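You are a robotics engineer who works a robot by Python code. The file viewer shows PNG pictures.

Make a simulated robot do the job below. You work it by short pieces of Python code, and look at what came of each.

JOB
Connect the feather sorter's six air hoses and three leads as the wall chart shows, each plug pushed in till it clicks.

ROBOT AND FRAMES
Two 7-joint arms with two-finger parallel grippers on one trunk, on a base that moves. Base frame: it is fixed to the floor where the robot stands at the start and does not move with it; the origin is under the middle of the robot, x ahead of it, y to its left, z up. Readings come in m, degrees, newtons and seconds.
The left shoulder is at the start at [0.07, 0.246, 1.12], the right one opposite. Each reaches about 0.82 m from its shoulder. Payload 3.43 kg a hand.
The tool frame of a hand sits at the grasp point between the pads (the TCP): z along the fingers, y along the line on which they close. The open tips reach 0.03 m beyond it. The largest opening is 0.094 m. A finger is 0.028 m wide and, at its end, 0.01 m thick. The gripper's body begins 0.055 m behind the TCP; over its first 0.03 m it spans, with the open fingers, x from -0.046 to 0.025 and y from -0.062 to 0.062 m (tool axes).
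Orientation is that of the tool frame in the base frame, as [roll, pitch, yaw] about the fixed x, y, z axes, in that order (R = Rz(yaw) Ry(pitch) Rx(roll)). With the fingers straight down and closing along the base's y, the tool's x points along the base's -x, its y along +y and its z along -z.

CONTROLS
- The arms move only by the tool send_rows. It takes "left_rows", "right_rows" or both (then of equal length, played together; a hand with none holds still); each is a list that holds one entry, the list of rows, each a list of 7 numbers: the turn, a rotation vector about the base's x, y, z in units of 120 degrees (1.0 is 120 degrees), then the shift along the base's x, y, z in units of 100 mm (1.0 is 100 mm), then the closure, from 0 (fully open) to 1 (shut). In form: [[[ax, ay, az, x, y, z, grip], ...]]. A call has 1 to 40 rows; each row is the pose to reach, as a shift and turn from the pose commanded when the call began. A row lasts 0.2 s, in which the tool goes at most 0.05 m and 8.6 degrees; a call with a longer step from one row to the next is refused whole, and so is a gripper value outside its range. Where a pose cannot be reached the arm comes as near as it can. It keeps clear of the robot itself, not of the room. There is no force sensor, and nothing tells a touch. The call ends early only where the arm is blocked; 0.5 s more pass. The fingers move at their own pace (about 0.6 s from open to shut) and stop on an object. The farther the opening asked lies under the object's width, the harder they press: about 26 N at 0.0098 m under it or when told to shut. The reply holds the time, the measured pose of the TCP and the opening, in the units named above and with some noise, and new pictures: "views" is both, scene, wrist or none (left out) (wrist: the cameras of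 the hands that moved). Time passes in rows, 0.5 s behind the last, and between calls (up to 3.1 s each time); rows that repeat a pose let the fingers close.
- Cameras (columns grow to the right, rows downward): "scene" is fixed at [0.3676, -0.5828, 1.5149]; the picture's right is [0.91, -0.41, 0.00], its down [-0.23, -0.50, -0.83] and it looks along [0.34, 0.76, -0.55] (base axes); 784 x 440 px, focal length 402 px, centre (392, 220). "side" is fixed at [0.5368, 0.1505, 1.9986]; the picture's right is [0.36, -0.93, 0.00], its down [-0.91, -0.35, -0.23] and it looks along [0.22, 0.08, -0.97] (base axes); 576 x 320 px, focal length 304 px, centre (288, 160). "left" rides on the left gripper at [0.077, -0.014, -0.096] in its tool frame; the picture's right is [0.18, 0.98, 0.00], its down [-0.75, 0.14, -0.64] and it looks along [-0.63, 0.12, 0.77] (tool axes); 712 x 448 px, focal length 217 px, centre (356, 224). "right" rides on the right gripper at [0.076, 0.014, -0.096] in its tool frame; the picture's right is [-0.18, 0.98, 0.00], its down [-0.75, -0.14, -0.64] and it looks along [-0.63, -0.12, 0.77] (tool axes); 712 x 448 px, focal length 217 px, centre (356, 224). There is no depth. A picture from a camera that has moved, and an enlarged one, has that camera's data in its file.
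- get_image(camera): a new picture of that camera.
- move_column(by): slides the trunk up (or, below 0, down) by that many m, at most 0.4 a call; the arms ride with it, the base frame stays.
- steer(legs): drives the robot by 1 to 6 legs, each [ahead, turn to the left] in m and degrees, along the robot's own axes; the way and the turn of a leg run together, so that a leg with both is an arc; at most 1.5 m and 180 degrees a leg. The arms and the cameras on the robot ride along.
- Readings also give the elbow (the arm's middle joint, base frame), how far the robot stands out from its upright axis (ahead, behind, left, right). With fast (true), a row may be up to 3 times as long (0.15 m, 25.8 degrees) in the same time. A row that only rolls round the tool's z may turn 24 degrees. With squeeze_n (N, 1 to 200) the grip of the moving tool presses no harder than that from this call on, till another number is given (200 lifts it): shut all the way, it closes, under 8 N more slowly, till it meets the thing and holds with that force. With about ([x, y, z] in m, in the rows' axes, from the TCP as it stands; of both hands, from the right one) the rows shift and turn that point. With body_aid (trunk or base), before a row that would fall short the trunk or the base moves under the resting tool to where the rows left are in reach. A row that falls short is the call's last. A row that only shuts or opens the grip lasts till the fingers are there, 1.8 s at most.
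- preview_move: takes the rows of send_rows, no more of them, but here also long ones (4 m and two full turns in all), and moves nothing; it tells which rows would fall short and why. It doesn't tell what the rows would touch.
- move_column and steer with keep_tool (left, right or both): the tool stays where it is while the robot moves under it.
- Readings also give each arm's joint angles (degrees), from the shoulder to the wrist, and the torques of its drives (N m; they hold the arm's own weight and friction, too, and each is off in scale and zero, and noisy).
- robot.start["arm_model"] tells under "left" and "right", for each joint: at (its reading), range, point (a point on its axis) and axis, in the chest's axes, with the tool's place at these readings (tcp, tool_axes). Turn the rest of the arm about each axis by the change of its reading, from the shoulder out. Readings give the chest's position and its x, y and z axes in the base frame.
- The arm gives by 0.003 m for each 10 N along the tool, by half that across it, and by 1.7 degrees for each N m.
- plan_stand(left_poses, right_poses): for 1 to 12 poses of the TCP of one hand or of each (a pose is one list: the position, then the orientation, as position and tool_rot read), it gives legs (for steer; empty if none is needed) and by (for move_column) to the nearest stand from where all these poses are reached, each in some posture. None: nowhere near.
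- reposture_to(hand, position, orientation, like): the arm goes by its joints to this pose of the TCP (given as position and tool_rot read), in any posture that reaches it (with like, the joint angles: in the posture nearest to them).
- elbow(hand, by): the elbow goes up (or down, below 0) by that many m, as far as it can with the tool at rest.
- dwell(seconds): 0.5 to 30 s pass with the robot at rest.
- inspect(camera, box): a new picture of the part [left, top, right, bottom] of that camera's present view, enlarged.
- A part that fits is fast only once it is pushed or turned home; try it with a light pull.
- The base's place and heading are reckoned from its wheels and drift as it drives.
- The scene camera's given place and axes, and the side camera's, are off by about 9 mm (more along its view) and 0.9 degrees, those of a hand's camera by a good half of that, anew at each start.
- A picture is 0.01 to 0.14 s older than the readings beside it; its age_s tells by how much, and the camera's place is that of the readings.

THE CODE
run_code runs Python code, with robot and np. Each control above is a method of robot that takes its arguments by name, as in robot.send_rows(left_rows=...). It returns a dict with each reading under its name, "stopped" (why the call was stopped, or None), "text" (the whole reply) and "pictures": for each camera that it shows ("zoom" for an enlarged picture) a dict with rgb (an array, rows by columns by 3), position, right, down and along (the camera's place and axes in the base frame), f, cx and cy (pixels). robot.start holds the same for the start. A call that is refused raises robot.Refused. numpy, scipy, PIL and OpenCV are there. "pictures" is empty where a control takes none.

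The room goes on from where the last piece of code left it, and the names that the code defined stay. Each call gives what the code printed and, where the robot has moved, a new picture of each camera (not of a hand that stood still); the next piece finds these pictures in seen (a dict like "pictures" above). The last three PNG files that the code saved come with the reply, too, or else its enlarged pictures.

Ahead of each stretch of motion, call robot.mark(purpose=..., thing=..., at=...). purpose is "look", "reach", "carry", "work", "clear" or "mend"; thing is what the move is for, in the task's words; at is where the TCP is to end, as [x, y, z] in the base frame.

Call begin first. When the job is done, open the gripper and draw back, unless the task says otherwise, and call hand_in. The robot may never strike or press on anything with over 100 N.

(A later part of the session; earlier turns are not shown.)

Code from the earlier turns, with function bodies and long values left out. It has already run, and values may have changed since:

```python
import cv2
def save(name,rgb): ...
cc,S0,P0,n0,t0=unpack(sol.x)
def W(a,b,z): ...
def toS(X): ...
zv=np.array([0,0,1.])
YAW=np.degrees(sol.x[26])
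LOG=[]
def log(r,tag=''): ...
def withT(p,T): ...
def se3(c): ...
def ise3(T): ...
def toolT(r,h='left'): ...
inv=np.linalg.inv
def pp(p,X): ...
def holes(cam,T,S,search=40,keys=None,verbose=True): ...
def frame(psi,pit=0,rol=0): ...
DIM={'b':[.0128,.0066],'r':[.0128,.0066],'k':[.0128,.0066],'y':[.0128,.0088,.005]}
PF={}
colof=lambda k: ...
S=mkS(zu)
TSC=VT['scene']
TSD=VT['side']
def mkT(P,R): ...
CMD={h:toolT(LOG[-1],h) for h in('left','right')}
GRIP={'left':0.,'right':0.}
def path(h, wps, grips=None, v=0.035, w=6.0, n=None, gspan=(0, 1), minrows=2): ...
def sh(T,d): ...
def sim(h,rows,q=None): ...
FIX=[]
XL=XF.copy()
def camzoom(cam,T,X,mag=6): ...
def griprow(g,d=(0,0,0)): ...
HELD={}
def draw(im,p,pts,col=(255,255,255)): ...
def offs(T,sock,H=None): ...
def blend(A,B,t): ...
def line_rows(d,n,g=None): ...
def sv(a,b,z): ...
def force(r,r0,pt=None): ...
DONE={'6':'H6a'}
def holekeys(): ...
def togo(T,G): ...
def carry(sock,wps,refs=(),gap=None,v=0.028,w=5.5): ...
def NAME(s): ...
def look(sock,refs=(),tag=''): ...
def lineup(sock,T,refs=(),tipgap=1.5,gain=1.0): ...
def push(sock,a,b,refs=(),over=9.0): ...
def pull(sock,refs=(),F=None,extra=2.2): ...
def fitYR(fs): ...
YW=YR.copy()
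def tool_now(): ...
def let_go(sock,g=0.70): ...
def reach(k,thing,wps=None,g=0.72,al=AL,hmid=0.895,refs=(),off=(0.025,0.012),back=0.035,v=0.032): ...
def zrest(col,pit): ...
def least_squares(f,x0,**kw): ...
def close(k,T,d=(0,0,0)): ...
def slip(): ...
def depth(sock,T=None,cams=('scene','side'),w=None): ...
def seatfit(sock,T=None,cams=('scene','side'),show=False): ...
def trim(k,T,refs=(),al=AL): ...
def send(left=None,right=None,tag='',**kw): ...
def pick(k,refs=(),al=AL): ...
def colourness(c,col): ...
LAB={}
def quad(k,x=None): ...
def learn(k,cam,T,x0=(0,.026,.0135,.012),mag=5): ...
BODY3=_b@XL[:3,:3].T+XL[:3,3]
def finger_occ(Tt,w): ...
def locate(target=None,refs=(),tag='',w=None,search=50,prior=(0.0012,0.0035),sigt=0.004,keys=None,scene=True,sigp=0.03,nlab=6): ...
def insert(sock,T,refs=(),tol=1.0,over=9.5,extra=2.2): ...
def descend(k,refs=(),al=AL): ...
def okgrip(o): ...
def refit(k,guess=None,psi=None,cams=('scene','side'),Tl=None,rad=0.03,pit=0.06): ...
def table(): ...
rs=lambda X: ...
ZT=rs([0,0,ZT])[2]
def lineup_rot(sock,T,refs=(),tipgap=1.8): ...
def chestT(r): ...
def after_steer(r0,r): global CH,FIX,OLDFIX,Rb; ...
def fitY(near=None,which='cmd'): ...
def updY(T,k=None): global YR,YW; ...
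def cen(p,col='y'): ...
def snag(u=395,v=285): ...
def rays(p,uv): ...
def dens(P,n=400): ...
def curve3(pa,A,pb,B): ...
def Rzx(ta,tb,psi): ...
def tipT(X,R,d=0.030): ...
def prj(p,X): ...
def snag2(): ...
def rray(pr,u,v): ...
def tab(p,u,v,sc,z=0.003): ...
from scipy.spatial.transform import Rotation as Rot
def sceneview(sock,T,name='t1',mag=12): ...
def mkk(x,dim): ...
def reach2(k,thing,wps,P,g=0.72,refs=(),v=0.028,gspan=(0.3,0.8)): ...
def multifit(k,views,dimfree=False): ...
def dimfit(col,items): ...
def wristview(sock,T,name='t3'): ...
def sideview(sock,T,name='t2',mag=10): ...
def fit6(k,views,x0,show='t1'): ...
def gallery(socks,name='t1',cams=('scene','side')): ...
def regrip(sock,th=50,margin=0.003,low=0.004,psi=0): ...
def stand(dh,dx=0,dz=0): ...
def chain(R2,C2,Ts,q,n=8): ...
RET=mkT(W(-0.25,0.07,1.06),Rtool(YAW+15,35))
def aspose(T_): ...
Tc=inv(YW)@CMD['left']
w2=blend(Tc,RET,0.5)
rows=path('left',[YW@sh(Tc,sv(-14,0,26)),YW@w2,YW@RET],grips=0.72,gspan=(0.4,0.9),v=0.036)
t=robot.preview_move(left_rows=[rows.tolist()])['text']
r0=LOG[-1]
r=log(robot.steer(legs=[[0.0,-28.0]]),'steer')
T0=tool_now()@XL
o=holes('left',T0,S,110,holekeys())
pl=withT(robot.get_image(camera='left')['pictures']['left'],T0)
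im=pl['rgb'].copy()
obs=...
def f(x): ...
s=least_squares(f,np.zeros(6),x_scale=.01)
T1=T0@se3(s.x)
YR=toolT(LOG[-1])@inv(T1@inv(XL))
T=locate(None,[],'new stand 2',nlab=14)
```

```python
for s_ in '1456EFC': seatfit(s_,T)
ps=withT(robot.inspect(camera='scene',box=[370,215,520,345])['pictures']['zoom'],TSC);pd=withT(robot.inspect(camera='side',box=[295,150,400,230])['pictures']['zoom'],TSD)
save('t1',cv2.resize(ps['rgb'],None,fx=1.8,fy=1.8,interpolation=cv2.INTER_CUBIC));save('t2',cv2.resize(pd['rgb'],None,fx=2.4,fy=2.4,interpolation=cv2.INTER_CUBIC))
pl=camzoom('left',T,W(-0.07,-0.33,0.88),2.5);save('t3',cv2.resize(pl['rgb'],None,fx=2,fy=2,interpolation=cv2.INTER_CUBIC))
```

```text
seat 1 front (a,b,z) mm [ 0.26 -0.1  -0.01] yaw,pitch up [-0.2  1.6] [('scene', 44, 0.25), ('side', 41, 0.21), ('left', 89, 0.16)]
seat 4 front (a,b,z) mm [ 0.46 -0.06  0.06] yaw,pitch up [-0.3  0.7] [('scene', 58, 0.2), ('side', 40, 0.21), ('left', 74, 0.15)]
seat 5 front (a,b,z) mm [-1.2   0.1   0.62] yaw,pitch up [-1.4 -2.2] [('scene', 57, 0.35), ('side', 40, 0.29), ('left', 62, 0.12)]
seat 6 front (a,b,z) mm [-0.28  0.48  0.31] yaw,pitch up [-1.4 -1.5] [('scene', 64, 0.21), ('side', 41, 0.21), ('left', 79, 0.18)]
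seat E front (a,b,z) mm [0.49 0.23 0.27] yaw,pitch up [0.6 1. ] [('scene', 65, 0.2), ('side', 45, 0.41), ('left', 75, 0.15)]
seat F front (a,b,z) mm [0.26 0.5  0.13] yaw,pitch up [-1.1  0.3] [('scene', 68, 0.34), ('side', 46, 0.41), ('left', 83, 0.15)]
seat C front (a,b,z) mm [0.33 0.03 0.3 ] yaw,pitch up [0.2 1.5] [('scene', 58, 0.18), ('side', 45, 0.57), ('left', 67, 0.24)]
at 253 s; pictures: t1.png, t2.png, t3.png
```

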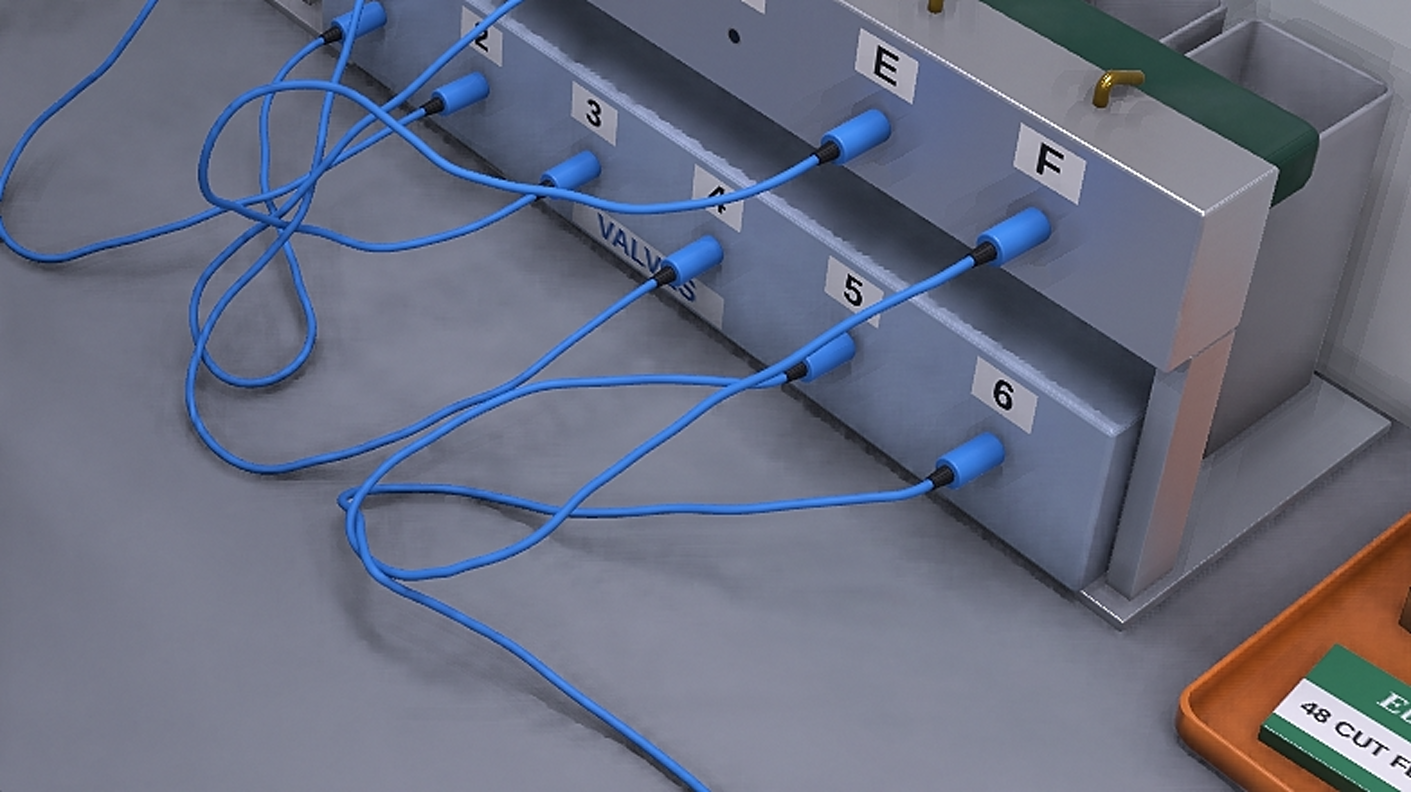

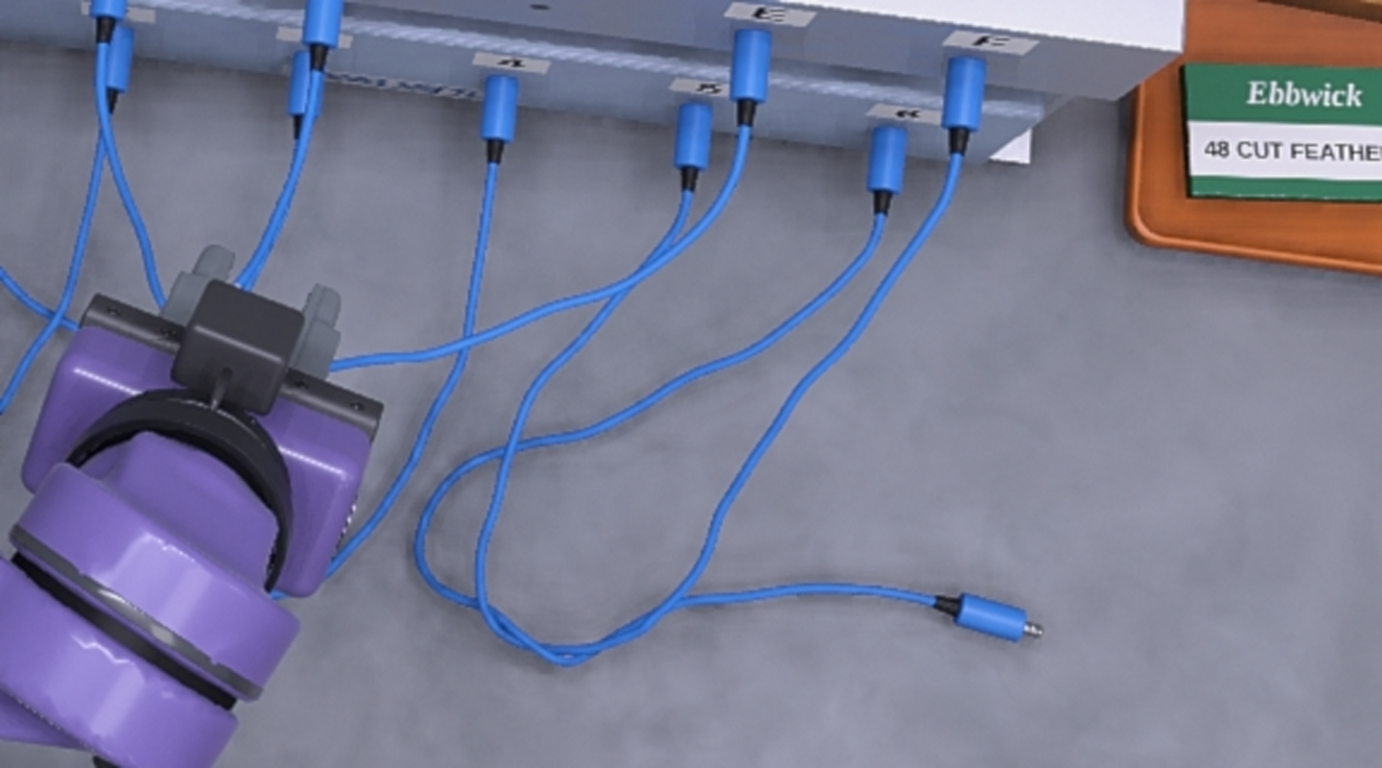

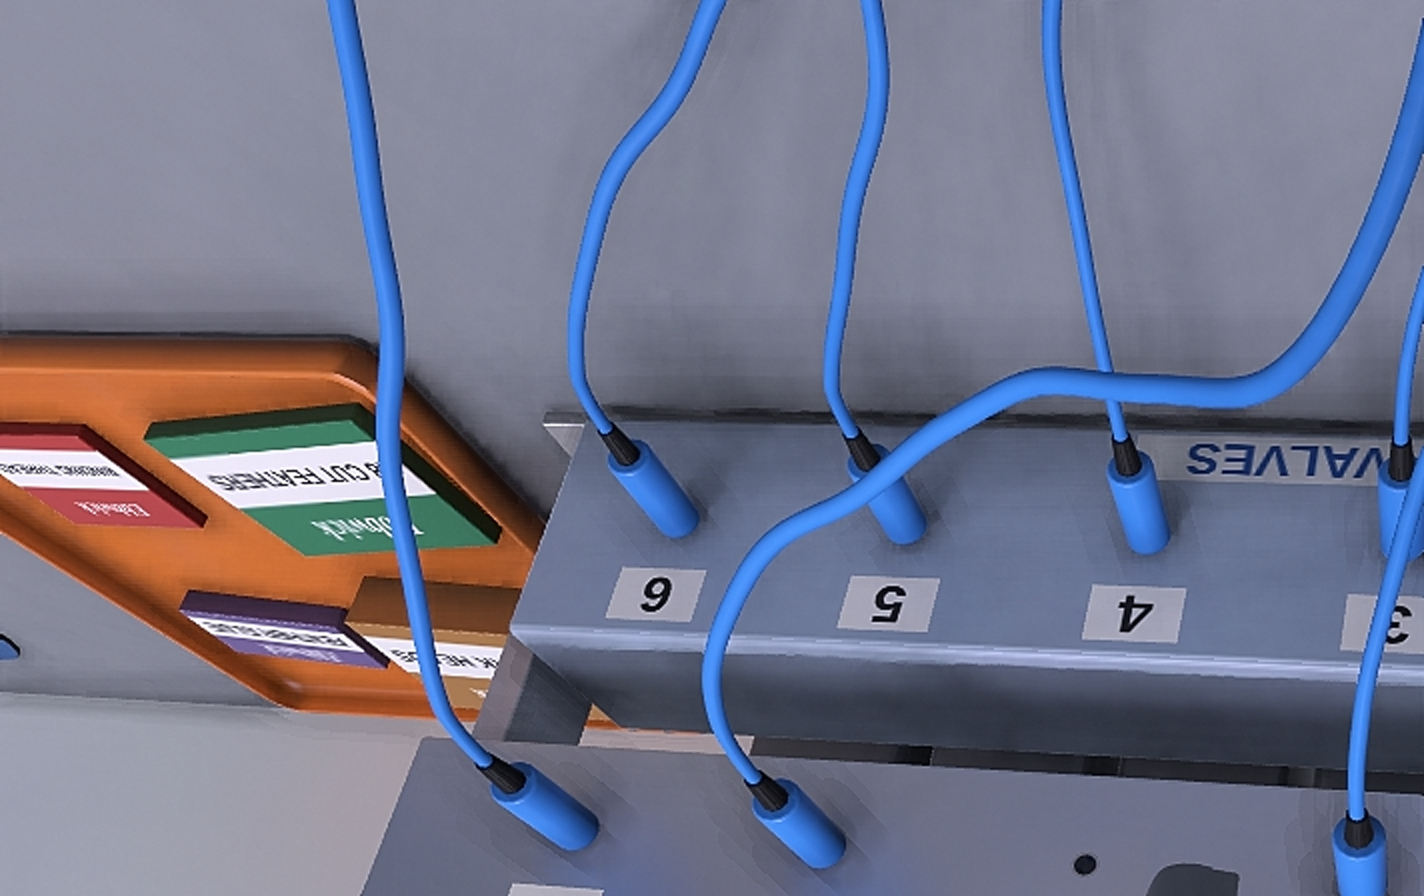

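```python
def tr3(A_,B_,sa=1.8,sb=2.4): 
    c=curve3(ps,np.array(A_)/sa,pd,np.array(B_)/sb);print(np.array([np.r_[toS(x[:3])*1000,x[3]*1000] for x in c]).round(0).tolist());return c
FL=tr3([(970,262),(900,300),(800,355),(700,410),(600,485),(540,540),(420,575)],[(957,155),(935,215),(880,295),(800,390),(720,520),(690,590),(630,640),(570,655)])
V5=tr3([(780,380),(700,380),(600,381),(540,388),(450,420),(380,475)],[(688,192),(665,245),(610,310),(540,385),(510,450),(482,560),(490,615)])
V6=tr3([(925,485),(800,502),(700,509),(600,513),(500,497),(400,489)],[(880,215),(850,275),(760,345),(680,380),(590,430),(510,448),(440,490),(418,550)])
ES=tr3([(812,160),(750,192),(660,208),(560,195),(450,168)],[(745,130),(720,205),(650,265),(560,305),(460,345),(380,360),(335,367)])
G5=regrip('5');print('tcp',toS(G5[:3,3]),'cam',toS((G5@XL)[:3,3]))
for X in FL[:,:3]: print(((inv(G5)@np.r_[X,1])[:3]*1000).round(0),((inv(regrip('6'))@np.r_[X,1])[:3]*1000).round(0))
print(BODY3)
```

```text
[[-36.0, -398.0, 951.0, 0.0], [-65.0, -391.0, 943.0, 0.0], [-97.0, -374.0, 922.0, 0.0], [-128.0, -356.0, 899.0, 0.0], [-163.0, -342.0, 870.0, 0.0], [-188.0, -336.0, 853.0, 0.0], [-222.0, -308.0, 833.0, 0.0]]
[[-39.0, -319.0, 838.0, 0.0], [-73.0, -305.0, 846.0, 0.0], [-105.0, -281.0, 847.0, 0.0], [-126.0, -267.0, 844.0, 0.0], [-164.0, -255.0, 840.0, 0.0], [-199.0, -253.0, 829.0, 0.0]]
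[[-38.0, -397.0, 838.0, 0.0], [-82.0, -372.0, 835.0, 0.0], [-104.0, -340.0, 819.0, 0.0], [-126.0, -307.0, 805.0, 0.0], [-144.0, -265.0, 792.0, 0.0], [-172.0, -234.0, 790.0, 0.0]]
[[-37.0, -320.0, 952.0, 0.0], [-65.0, -314.0, 946.0, 0.0], [-90.0, -291.0, 936.0, 0.0], [-111.0, -256.0, 931.0, 0.0], [-132.0, -214.0, 929.0, 0.0]]
tcp [-0.035 -0.32   0.852] cam [-0.1554 -0.3359  0.8501]
[-75. -78. -65.] [-75.   2. -65.]
[-50. -71. -81.] [-50.   9. -81.]
[-14. -54. -92.] [-14.  26. -92.]
[  24.  -36. -101.] [  24.   44. -101.]
[  68.  -22. -110.] [  68.   58. -110.]
[  98.  -16. -117.] [  98.   64. -117.]
[ 135.   12. -131.] [ 135.   92. -131.]
[[ 0.0504 -0.0321 -0.073 ]
 [ 0.0551  0.0112 -0.0756]
 [ 0.0484  0.0186 -0.0823]
 [ 0.0429  0.0243 -0.0876]
 [ 0.03   -0.0418 -0.0885]
 [ 0.0412 -0.0372 -0.0799]]
at 253 s; pictures: none, as the robot has not moved
```

```python
x5,(c5_,R5_)=seatfit('5',T);x6,(c6_,R6_)=seatfit('6',T)
PF['H5a']=np.r_[c5_,np.radians(YAW)+x5[3],x5[4]];PF['H6a']=np.r_[c6_,np.radians(YAW)+x6[3],x6[4]]
G5=sh(regrip('5',low=0.003),n0*x5[0]+t0*0.0003);G6v=sh(regrip('6',low=0.003),n0*x6[0]+t0*0.0007)
back=lambda G_,d,b=0,z=0:sh(G_,-G_[:3,2]*d+t0*b+zv*z)
Tc=inv(YW)@CMD['left']
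w1=blend(Tc,back(G5,0.15,0.03),0.6);w1[:3,3]=W(-0.17,-0.24,1.02)
wps=[w1,back(G5,0.135,0.022),back(G5,0.06,0.022),back(G5,0.03,0)]
rows=path('left',[YW@T_ for T_ in wps],v=0.026);print(len(rows))
t=robot.preview_move(left_rows=[rows.tolist()])['text'];print(t);assert t.startswith('every')
robot.mark(purpose='mend',thing='air hose plug in valve 5',at=[float(x) for x in (YW@G5)[:3,3]])
send(rows,tag='pre 5');T=locate(None,['H5a','H6a','H4b'],'pre 5');togo(T,G5)
save('t1',camzoom('scene',TSC,W(-0.1,-0.33,0.88),3.5)['rgb']);save('t3',camzoom('left',T,PF['H5a'][:3],2)['rgb'])
```

```text
seat 5 front (a,b,z) mm [-1.16  0.13  0.67] yaw,pitch up [-1.  -1.8] [('scene', 57, 0.5), ('side', 41, 0.4), ('left', 60, 0.14)]
seat 6 front (a,b,z) mm [-0.26  0.55  0.21] yaw,pitch up [-1.1 -2. ] [('scene', 64, 0.24), ('side', 41, 0.32), ('left', 79, 0.34)]
14
every row is in reach
>> pre 5 t 256.4 stopped None err [ 1.8 -1.6  0.2] [ 0.2 -0.1  0.2] w 0.0266 q [121, 18, 50, 110, -96, -86, 146] elbow b -0.04
locate pre 5 [] labels {'5': 0.1, '6': 0.2, '4': 0.2, '3': 0.1, '2': 0.1, 'B': 0.1} {'H5a': (144, 1.1), 'H6a': (96, 1.0), 'H4b': (139, 2.0)} vs reading [-1.4 -0.2  1.2] sd [0.1 0.1 0.1]
to go fwd,left,up [ 22.86   0.86 -18.7 ] yaw -0.2
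at 256 s; pictures: scene, left, side, t1.png, t3.png
```

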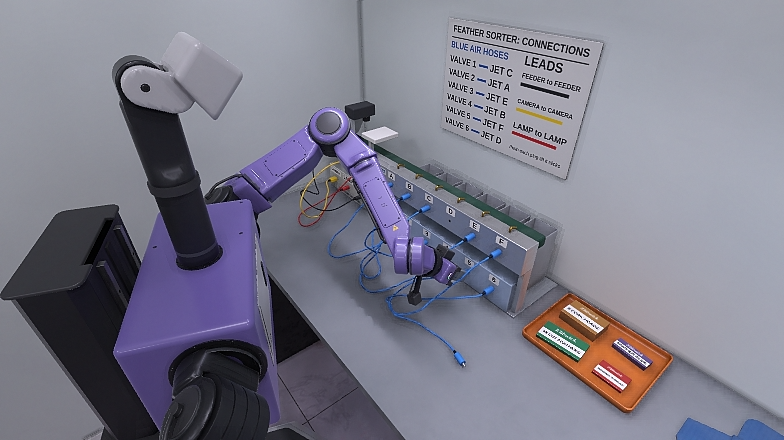

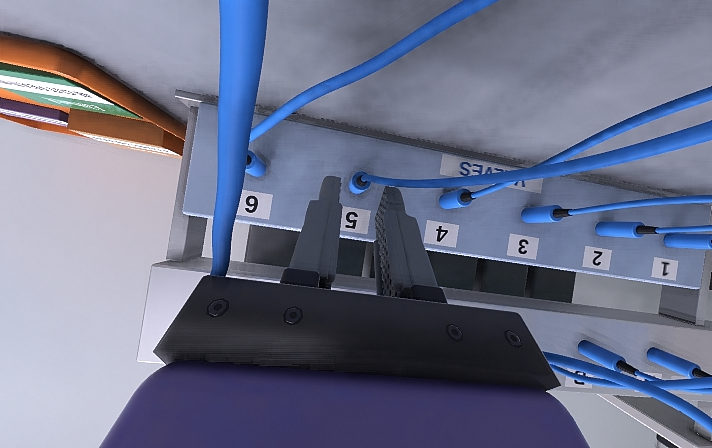

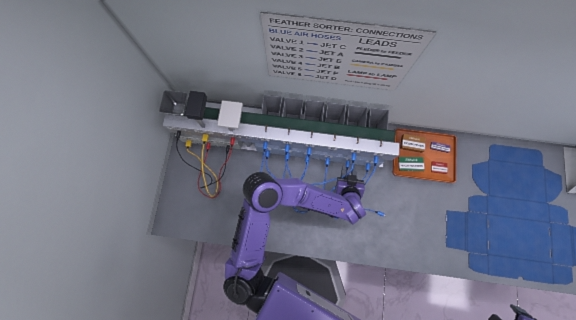

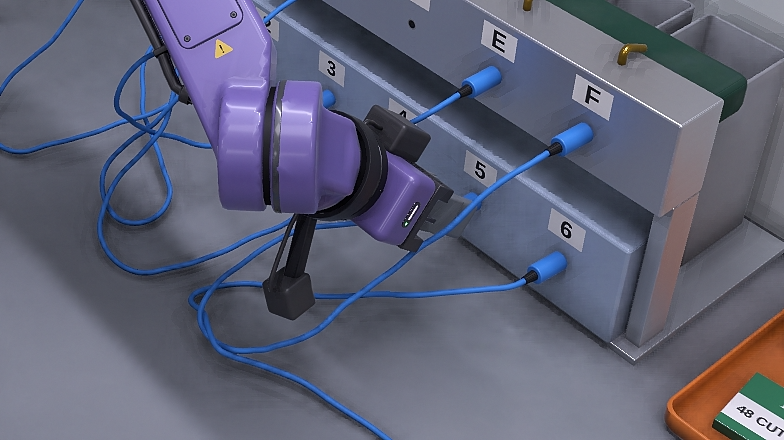

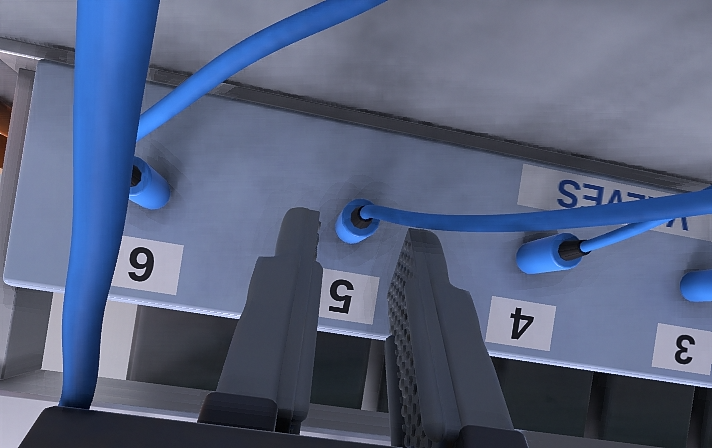

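```python
def goin(G_,tag,refs):
    send(path('left',[YW@G_],v=0.016),tag=tag);T=locate(None,refs,tag);o=togo(T,G_);return T,o
T,o=goin(G5,'at 5',['H5a','H4b'])
save('t1',camzoom('scene',TSC,W(-0.06,-0.33,0.87),5)['rgb']);save('t3',camzoom('left',T,PF['H5a'][:3],3)['rgb'])
```

```text
>> at 5 t 257.6 stopped None err [ 1.6 -1.7  2.7] [ 0.3 -0.1  0.1] w 0.0266 q [119, 19, 48, 107, -100, -82, 143] elbow b -0.04
locate at 5 [] labels {'5': 0.1, '6': 0.1, '4': 0.1, '3': 0.1, '2': 0.1, 'B': 0.1} {'H5a': (136, 1.1), 'H4b': (70, 2.0)} vs reading [-0.6  0.3 -1.2] sd [0.07 0.07 0.05]
to go fwd,left,up [ 0.74 -0.16 -1.11] yaw 0.2
at 258 s; pictures: scene, left, side, t1.png, t3.png
```

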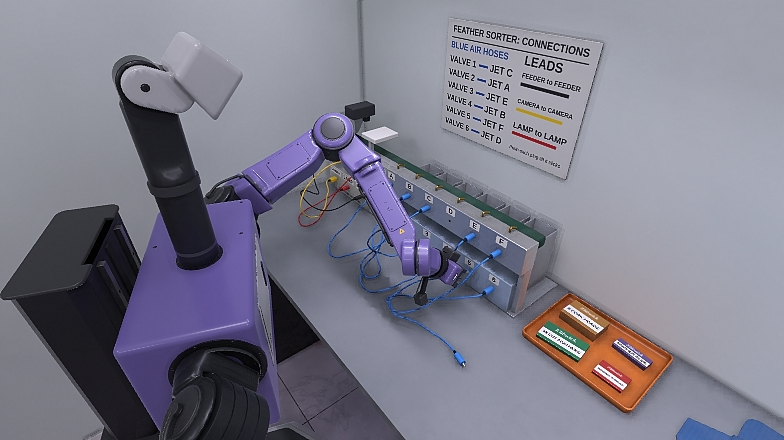

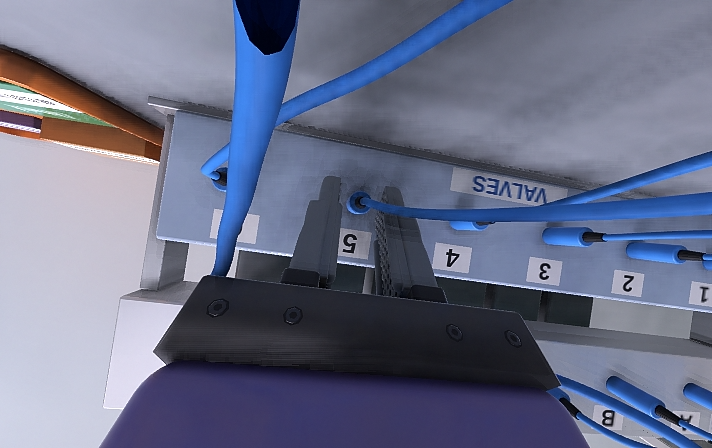

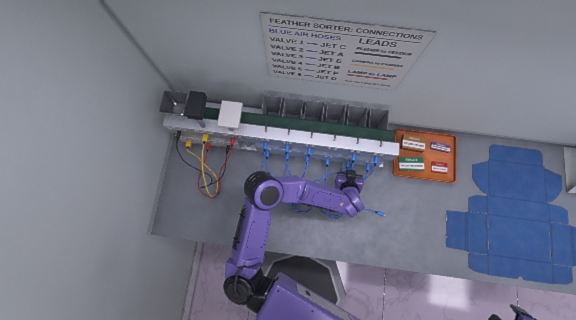

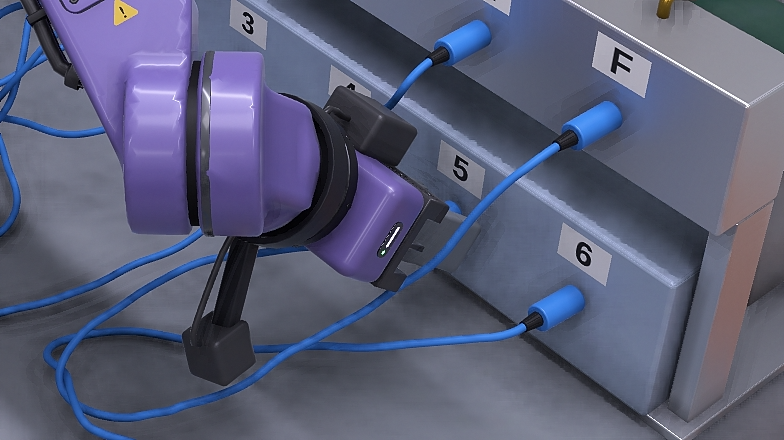

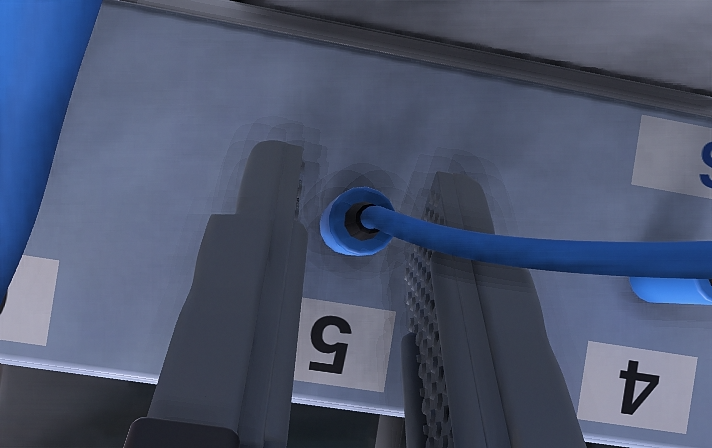

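```python
def repress(sock,T,over=10.0,extra=2.6):
    k=DONE[sock];H=inv(T@inv(XL))@mkT(PF[k][:3],frame(PF[k][3],PF[k][4]))
    send(griprow(1.0),tag='close '+k);HELD.update(k=k,col=colof(k),T=H,r0=LOG[-1])
    T=locate(None,[],'closed '+sock);a,b=offs(T,sock)
    robot.mark(purpose='mend',thing=NAME(sock)+', pressed home again',at=[float(x) for x in CMD['left'][:3,3]])
    tot=max(-b[0],0)+over;r=send(line_rows(sv(tot,-0.5*b[1],-0.5*b[2]),4),tag='push');T=locate(None,[],'pushed '+sock);a,b=offs(T,sock);print('force',force(r,HELD['r0'])[0])
    if b[0]<-0.3: print('NOT HOME');return T,False
    b0=b;r=send(line_rows(sv(-(over+extra),0,0),3),tag='light pull');T=locate(None,[],'pulled '+sock);a,b=offs(T,sock);print('force',force(r,HELD['r0'])[0])
    return T,b[0]>b0[0]-0.8
T,ok=repress('5',T);print(ok)
save('t1',camzoom('scene',TSC,W(-0.03,-0.32,0.85),8)['rgb']);save('t3',camzoom('left',T,PF['H5a'][:3],3)['rgb'])
```

```text
>> close H5a t 258.1 stopped None err [ 1.5 -1.8  2.6] [ 0.3 -0.1  0.1] w 0.0123 q [119, 19, 48, 107, -100, -82, 144] elbow b -0.04
locate closed 5 [] labels {'6': 0.1, '4': 0.1, '3': 0.1, '2': 0.1, 'B': 0.1, 'A': 0.1} {} vs reading [-0.3  0.2 -0.5] sd [0.08 0.08 0.04]
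5 tip (a,b,z) [ 6.67 -0.02  0.39] front [-1.32  0.12  0.64] yaw -1.03 pitch up -1.78 roll 0.0
>> push t 259.3 stopped None err [-9.4 -3.9  3.8] [0.3 0.4 0.2] w 0.0123 q [118, 19, 48, 106, -100, -81, 142] elbow b -0.04
locate pushed 5 [] labels {'6': 0.1, '4': 0.1, '3': 0.1, '2': 0.1, 'B': 0.2, 'A': 0.1} {} vs reading [ 0.9 -0.2 -1.1] sd [0.07 0.07 0.04]
5 tip (a,b,z) [ 8.05 -0.11  0.31] front [0.06 0.04 0.63] yaw -1.07 pitch up -2.35 roll 0.07
force [19.2 -2.8 -2.5]
>> light pull t 260.1 stopped None err [ 2.7 -1.   3.3] [ 0.4 -0.2  0.1] w 0.0123 q [119, 18, 48, 107, -100, -82, 144] elbow b -0.04
locate pulled 5 [] labels {'6': 0.1, '4': 0.1, '3': 0.1, '2': 0.1, 'B': 0.1, 'A': 0.1} {} vs reading [ 0.9 -0.2 -1.1] sd [0.07 0.07 0.04]
5 tip (a,b,z) [ 8.08 -0.1   0.34] front [0.08 0.05 0.57] yaw -1.07 pitch up -1.66 roll -0.05
force [-3.4  1.7  0.1]
True
at 260 s; pictures: scene, left, side, t1.png, t3.png
```

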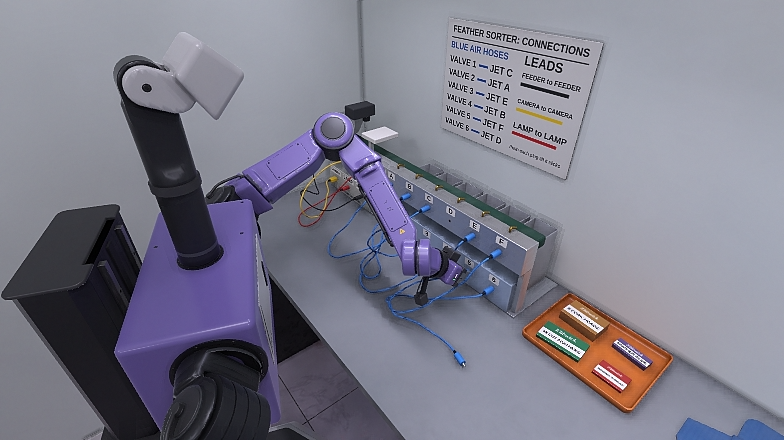

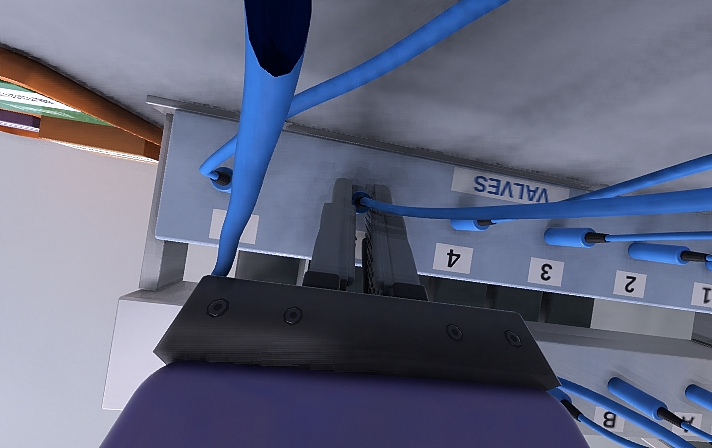

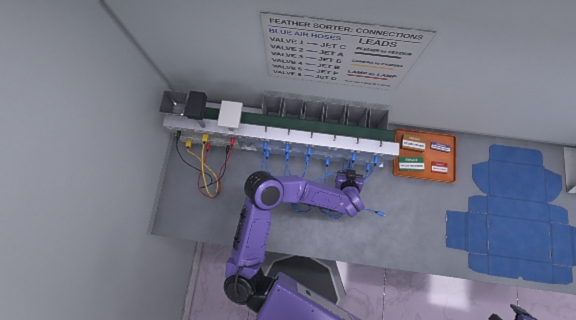

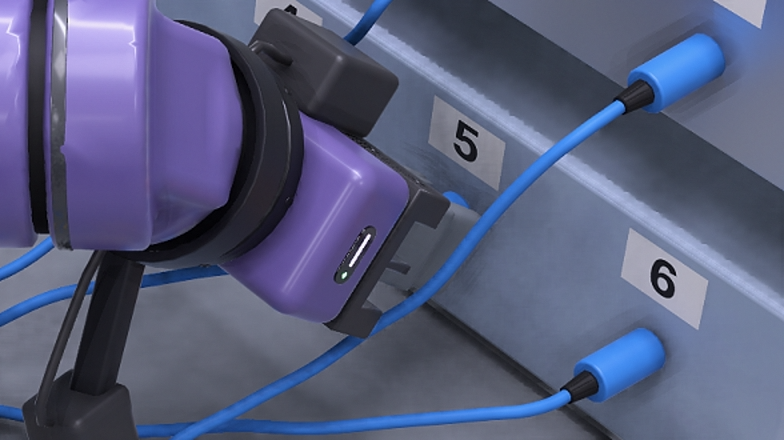

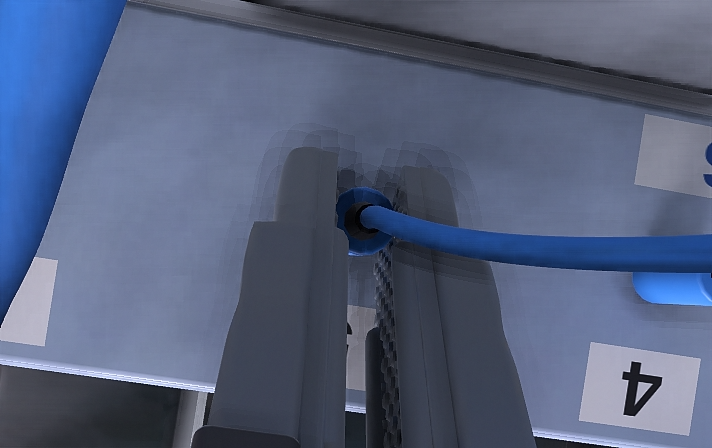

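```python
def square_rows(sock,T,d,n=4,pit_goal=0.5):
    Pw=T@inv(XL)@HELD['T'];e=Pw[:3,0];fr=(Pw@[DIM['b'][0],0,0,1])[:3];off=toS(fr)-toS(S[sock])
    rv=zv*(-np.arctan2(e@t0,e@n0))-t0*(np.radians(pit_goal)-np.arcsin(e[2]))
    Rq=Rot.from_rotvec(rv).as_matrix();C=CMD['left'].copy();tcp=(T@inv(XL))[:3,3]
    C[:3,:3]=Rq@C[:3,:3];C[:3,3]+=Rq@(tcp-fr)-(tcp-fr)+n0*d/1000-t0*off[1]-zv*off[2]
    rows=path('left',[C],n=n);f_=np.array([0.6,1,1,1])[:n,None];last=rows[-1].copy()
    out=np.tile(last,(n,1));out[:,:3]=last[:3]*f_;lat=last[3:6]-n0*(last[3:6]@n0)
    out[:,3:6]=lat*f_+np.outer(np.arange(1,n+1)/n,n0*(last[3:6]@n0));return out
r=send(square_rows('5',T,12.8),tag='push');T=locate(None,[],'pushed 5');a,b=offs(T,'5');print('force',force(r,HELD['r0'])[0])
r=send(line_rows(sv(-13.6,0,0),3),tag='light pull');T=locate(None,[],'pulled 5');a,b=offs(T,'5');print('force',force(r,HELD['r0'])[0])
```

```text
>> push t 261.3 stopped None err [-9.8 -2.5  3.2] [ 0.1  0.3 -0.3] w 0.0123 q [117, 18, 48, 106, -101, -84, 146] elbow b -0.05
locate pushed 5 [] labels {'6': 0.1, '4': 0.1, '3': 0.1, '2': 0.1, 'B': 0.1, '1': 0.1} {} vs reading [ 1.  -1.4 -0.2] sd [0.06 0.08 0.04]
5 tip (a,b,z) [ 8.29 -0.07  0.4 ] front [ 0.29 -0.03  0.42] yaw -0.29 pitch up -0.13 roll -0.13
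force [18.3  0.5 -2.8]
>> light pull t 262.2 stopped None err [ 2.7 -0.7  2.2] [ 0.2 -0.6 -0. ] w 0.0123 q [118, 17, 47, 107, -102, -85, 148] elbow b -0.05
locate pulled 5 [] labels {'6': 0.1, '4': 0.1, '3': 0.1, '2': 0.1, 'B': 0.1, '1': 0.1} {} vs reading [ 1.8 -0.5  0.1] sd [0.06 0.08 0.04]
5 tip (a,b,z) [ 8.26 -0.02  0.47] front [ 0.26 -0.02  0.35] yaw -0.02 pitch up 0.84 roll -0.22
force [-5.4  1.6 -2.7]
at 262 s; pictures: scene, side, 1945_zoom.png, 1946_zoom.png, 1947_zoom.png
```

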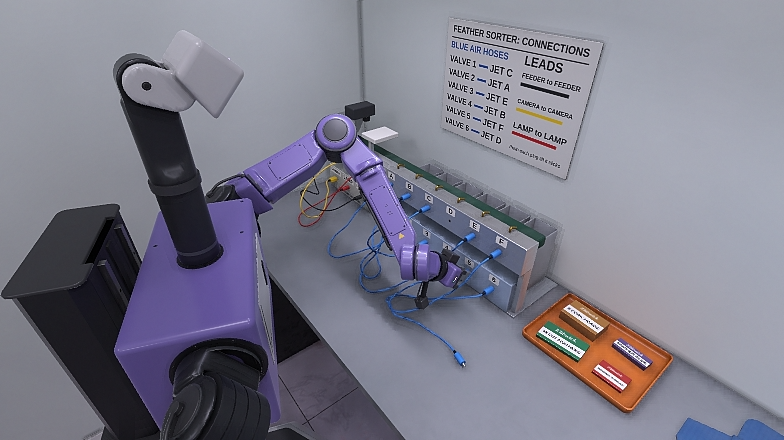

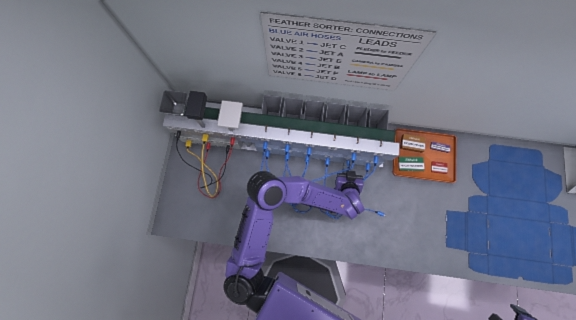

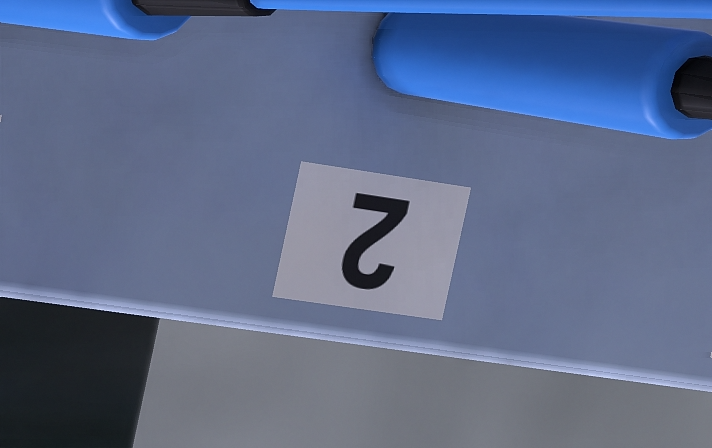

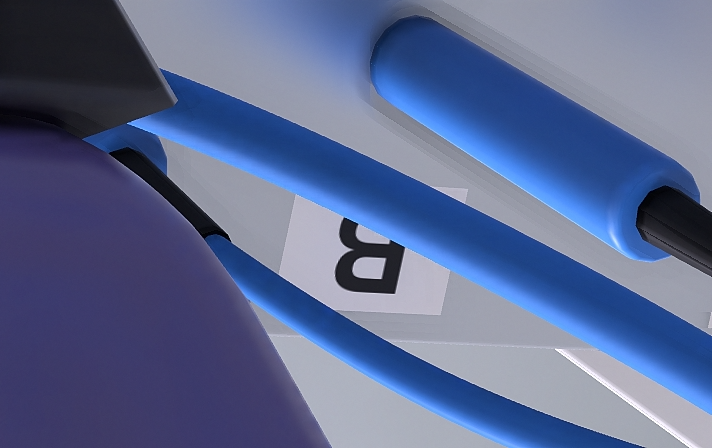

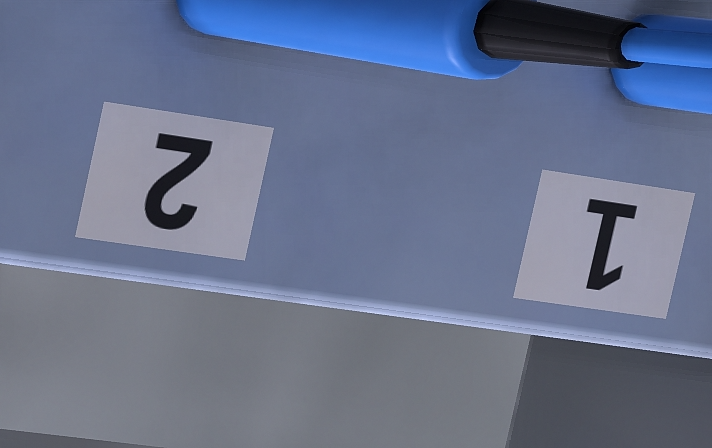

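```python
let_go('5',0.72)
Tc=inv(YW)@CMD['left']
wps=[back(Tc,0.035),back(G5,0.08,0.01,0.004),back(G5,0.14,-0.012,0.022),back(G6v,0.145,-0.02,0.022),back(G6v,0.11,-0.048,0.006),back(G6v,0.058,-0.045),back(G6v,0.036,-0.008),back(G6v,0.03,0)]
rows=path('left',[YW@T_ for T_ in wps],v=0.028);print(len(rows))
t=robot.preview_move(left_rows=[rows.tolist()])['text'];print(t);print(sim('left',rows)[::3].round(0));assert t.startswith('every')
robot.mark(purpose='mend',thing='air hose plug in valve 6',at=[float(x) for x in (YW@G6v)[:3,3]])
send(rows,tag='pre 6');T=locate(None,['H5a','H6a','H4b'],'pre 6');togo(T,G6v)
seatfit('5',T);x6,(c6_,R6_)=seatfit('6',T)
save('t1',camzoom('scene',TSC,W(-0.1,-0.38,0.88),3.5)['rgb']);save('t3',camzoom('left',T,PF['H6a'][:3],2)['rgb'])
```

```text
>> open t 262.9 stopped None err [-0.  -0.6  1.9] [-0.1  0.  -0.2] w 0.0265 q [118, 17, 47, 107, -101, -85, 148] elbow b -0.05
17
every row is in reach
[[ 119.   17.   48.  109. -100.  -86.  149.    0.]
 [ 128.   21.   53.  120.  -90.  -91.  149.    0.]
 [ 135.   17.   60.  120.  -75.  -96.  150.    0.]
 [ 130.    2.   63.  102.  -71.  -97.  147.    0.]
 [ 120.   -3.   58.   90.  -80.  -91.  143.    0.]
 [ 117.    4.   54.   94.  -89.  -86.  143.    0.]]
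>> pre 6 t 266.7 stopped None err [-0.2 -0.1  2.9] [ 0.2 -0.1  0. ] w 0.0265 q [118, 5, 52, 95, -90, -85, 143] elbow b -0.11
locate pre 6 [] labels {'5': 0.3, '4': 0.1, '3': 0.1, 'C': 0.1, '2': 0.1, 'B': 0.1} {'H5a': (139, 1.7), 'H6a': (145, 1.8), 'H4b': (137, 1.9)} vs reading [ 0.6 -0.7 -1.4] sd [0.08 0.12 0.18]
to go fwd,left,up [ 23.87  -1.25 -19.5 ] yaw 0.2
seat 5 front (a,b,z) mm [ 0.66 -0.26  0.1 ] yaw,pitch up [-0.5  0.5] [('scene', 0, None), ('side', 40, 0.4), ('left', 118, 0.39)]
seat 6 front (a,b,z) mm [-0.47  0.14  0.38] yaw,pitch up [-3.  -1.4] [('scene', 23, 0.25), ('side', 36, 0.27), ('left', 103, 0.37)]
at 267 s; pictures: scene, left, side, t1.png, t3.png
```

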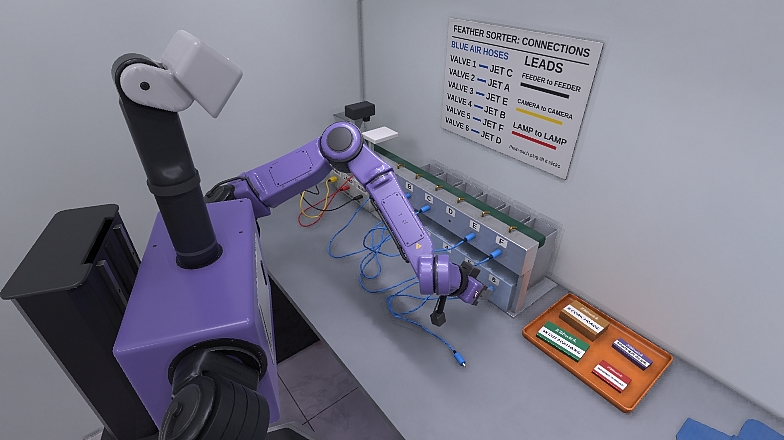

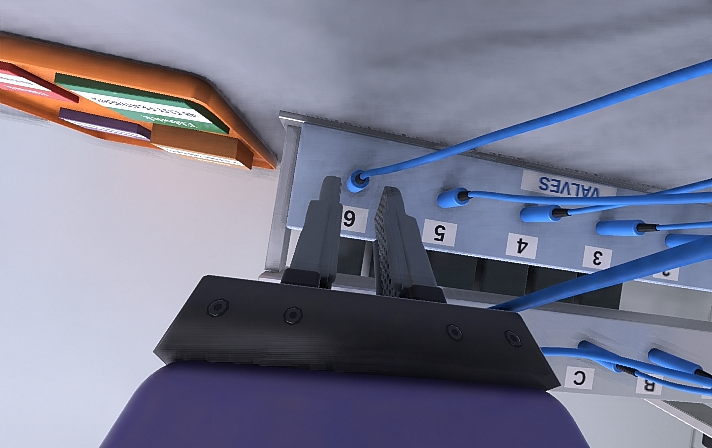

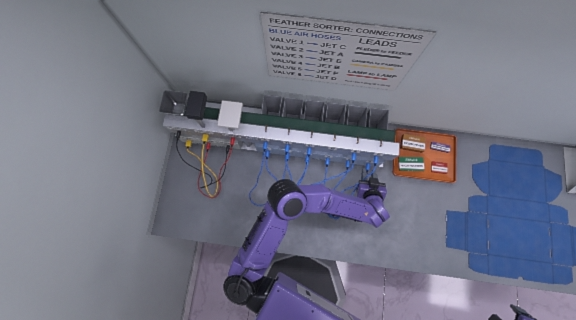

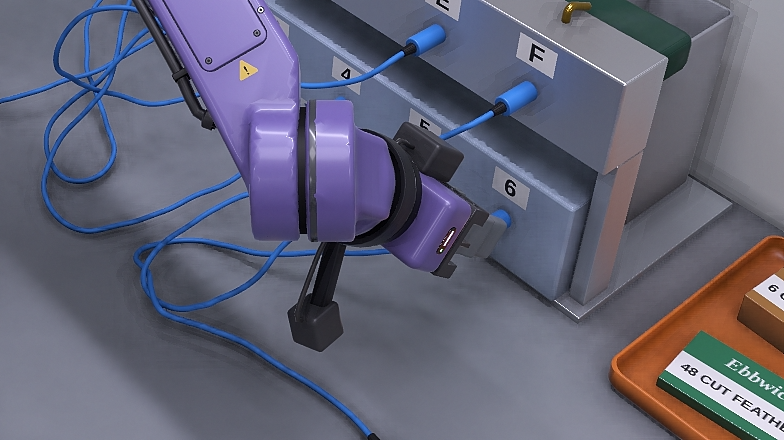

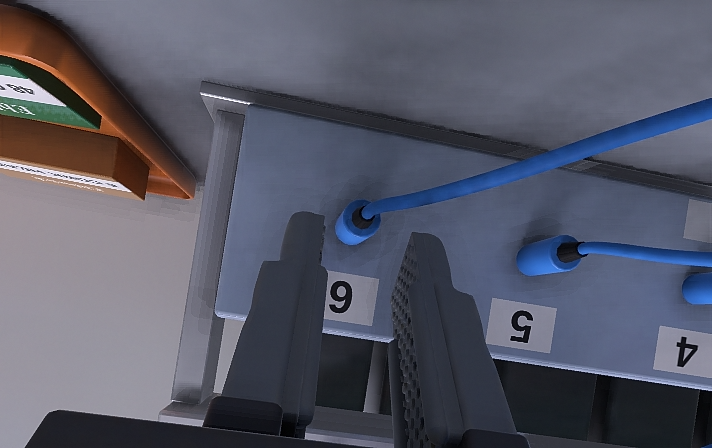

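```python
T,o=goin(G6v,'at 6',['H5a','H4b'])
save('t1',camzoom('scene',TSC,W(-0.06,-0.38,0.88),5)['rgb']);save('t3',camzoom('left',T,PF['H6a'][:3],3)['rgb'])
```

```text
>> at 6 t 268.0 stopped None err [ 1.7 -1.6  3.1] [ 0.3 -0.3 -0. ] w 0.0265 q [114, 5, 51, 90, -93, -82, 140] elbow b -0.11
locate at 6 [] labels {'6': 0.2, '5': 0.1, '4': 0.1, '3': 0.3, 'C': 0.2, 'B': 0.2} {'H5a': (140, 1.7), 'H4b': (132, 1.9)} vs reading [-0.8  1.6 -0.2] sd [0.09 0.11 0.15]
to go fwd,left,up [ 0.19 -0.77 -0.87] yaw 0.1
at 268 s; pictures: scene, left, side, t1.png, t3.png
```

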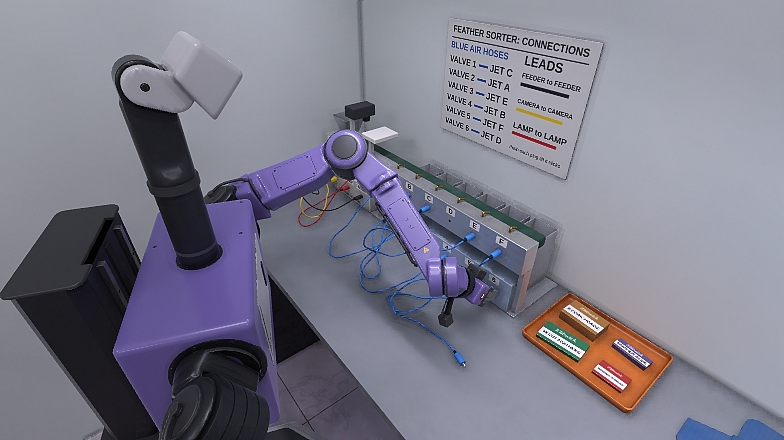

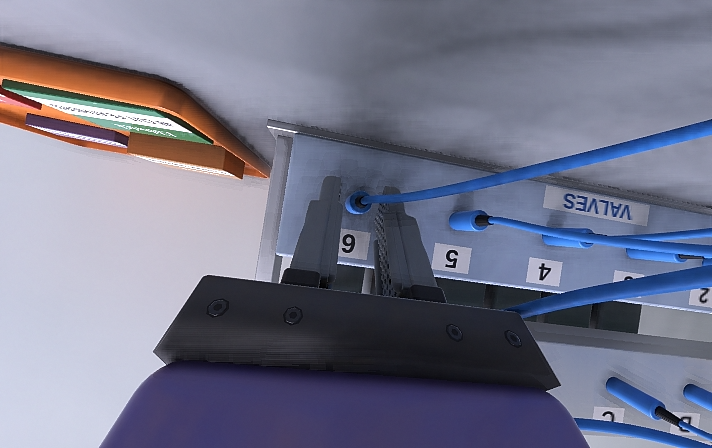

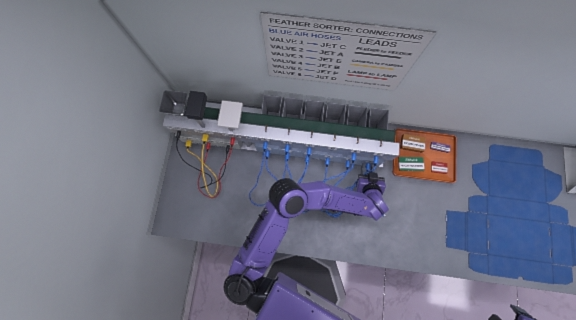

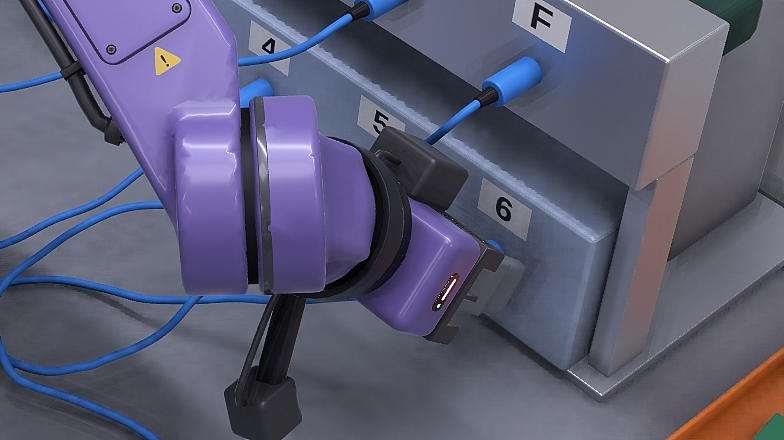

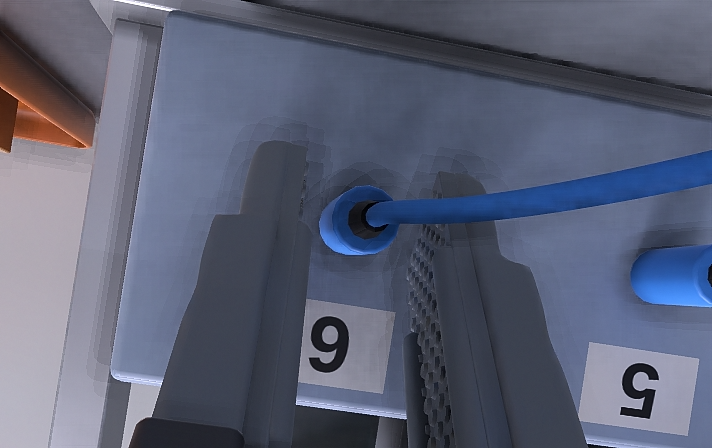

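```python
d=sv(0,-1.1,0);k='H6a'
H=inv(sh(T@inv(XL),d))@mkT(S['6']+sv(-0.35-13.1,0.4,0.6),frame(np.radians(YAW-0.4),np.radians(-1.6)))
send(np.vstack([griprow(GRIP['left'],d),griprow(1.0,d)]),tag='close '+k);HELD.update(k=k,col='b',T=H,r0=LOG[-1])
T=locate(None,[],'closed 6');a,b=offs(T,'6');b00=b
robot.mark(purpose='mend',thing=NAME('6')+', pressed home again',at=[float(x) for x in CMD['left'][:3,3]])
r=send(square_rows('6',T,11.0),tag='push');T=locate(None,[],'pushed 6');a,b=offs(T,'6');print('force',force(r,HELD['r0'])[0],'travel',b[0]-b00[0])
r=send(line_rows(sv(-13.3,0,0),3),tag='light pull');T=locate(None,[],'pulled 6');a,b=offs(T,'6');print('force',force(r,HELD['r0'])[0])
save('t3',camzoom('left',T,PF['H6a'][:3],3)['rgb'])
refit('H6b',guess=W(-0.18,-0.47,ZT+0.007),psi=-95,rad=0.04,cams=('scene',))
```

```text
>> close H6a t 268.6 stopped None err [ 0.3 -0.8  2.3] [ 0.4 -0.4 -0. ] w 0.0128 q [114, 5, 51, 90, -93, -82, 140] elbow b -0.11
locate closed 6 [] labels {'5': 0.1, '4': 0.1, '3': 0.1, 'C': 0.1, '2': 0.1, 'B': 0.1} {} vs reading [0.8 0.1 0.7] sd [0.07 0.11 0.23]
6 tip (a,b,z) [7.85 0.32 0.2 ] front [-0.15  0.38  0.41] yaw -0.42 pitch up -1.48 roll -0.0
>> push t 269.7 stopped None err [-8.6 -1.8  3.9] [0.2 0.5 0.5] w 0.0129 q [113, 4, 50, 89, -93, -82, 141] elbow b -0.12
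locate pushed 6 [] labels {'5': 0.1, '4': 0.1, '3': 0.1, 'C': 0.1, '2': 0.1, 'B': 0.1} {} vs reading [-0.1 -1.2 -0.1] sd [0.07 0.1  0.24]
6 tip (a,b,z) [8.85 0.07 0.24] front [0.85 0.01 0.28] yaw 0.42 pitch up -0.3 roll 0.09
force [20.2 -7.  -3.6] travel 0.9919896238182156
>> light pull t 270.7 stopped None err [4.  0.8 3.3] [ 0.4 -0.3  0.6] w 0.0129 q [114, 3, 50, 90, -94, -83, 143] elbow b -0.12
locate pulled 6 [] labels {'5': 0.1, '4': 0.1, '3': 0.1, 'C': 0.1, '2': 0.1, 'B': 0.1} {} vs reading [ 0.1 -0.8 -0.1] sd [0.07 0.09 0.24]
6 tip (a,b,z) [8.8  0.08 0.29] front [0.8  0.01 0.22] yaw 0.45 pitch up 0.49 roll 0.0
force [-2.3 -2.8 -1.9]
refit H6b [-0.1847 -0.4731  0.7938] psi -106.7 pitch -0.2 moved mm [ 4.8 -7.1  0. ] [(71, 0.93)]
at 271 s; pictures: scene, left, side, t3.png, refit_H6b.png
```

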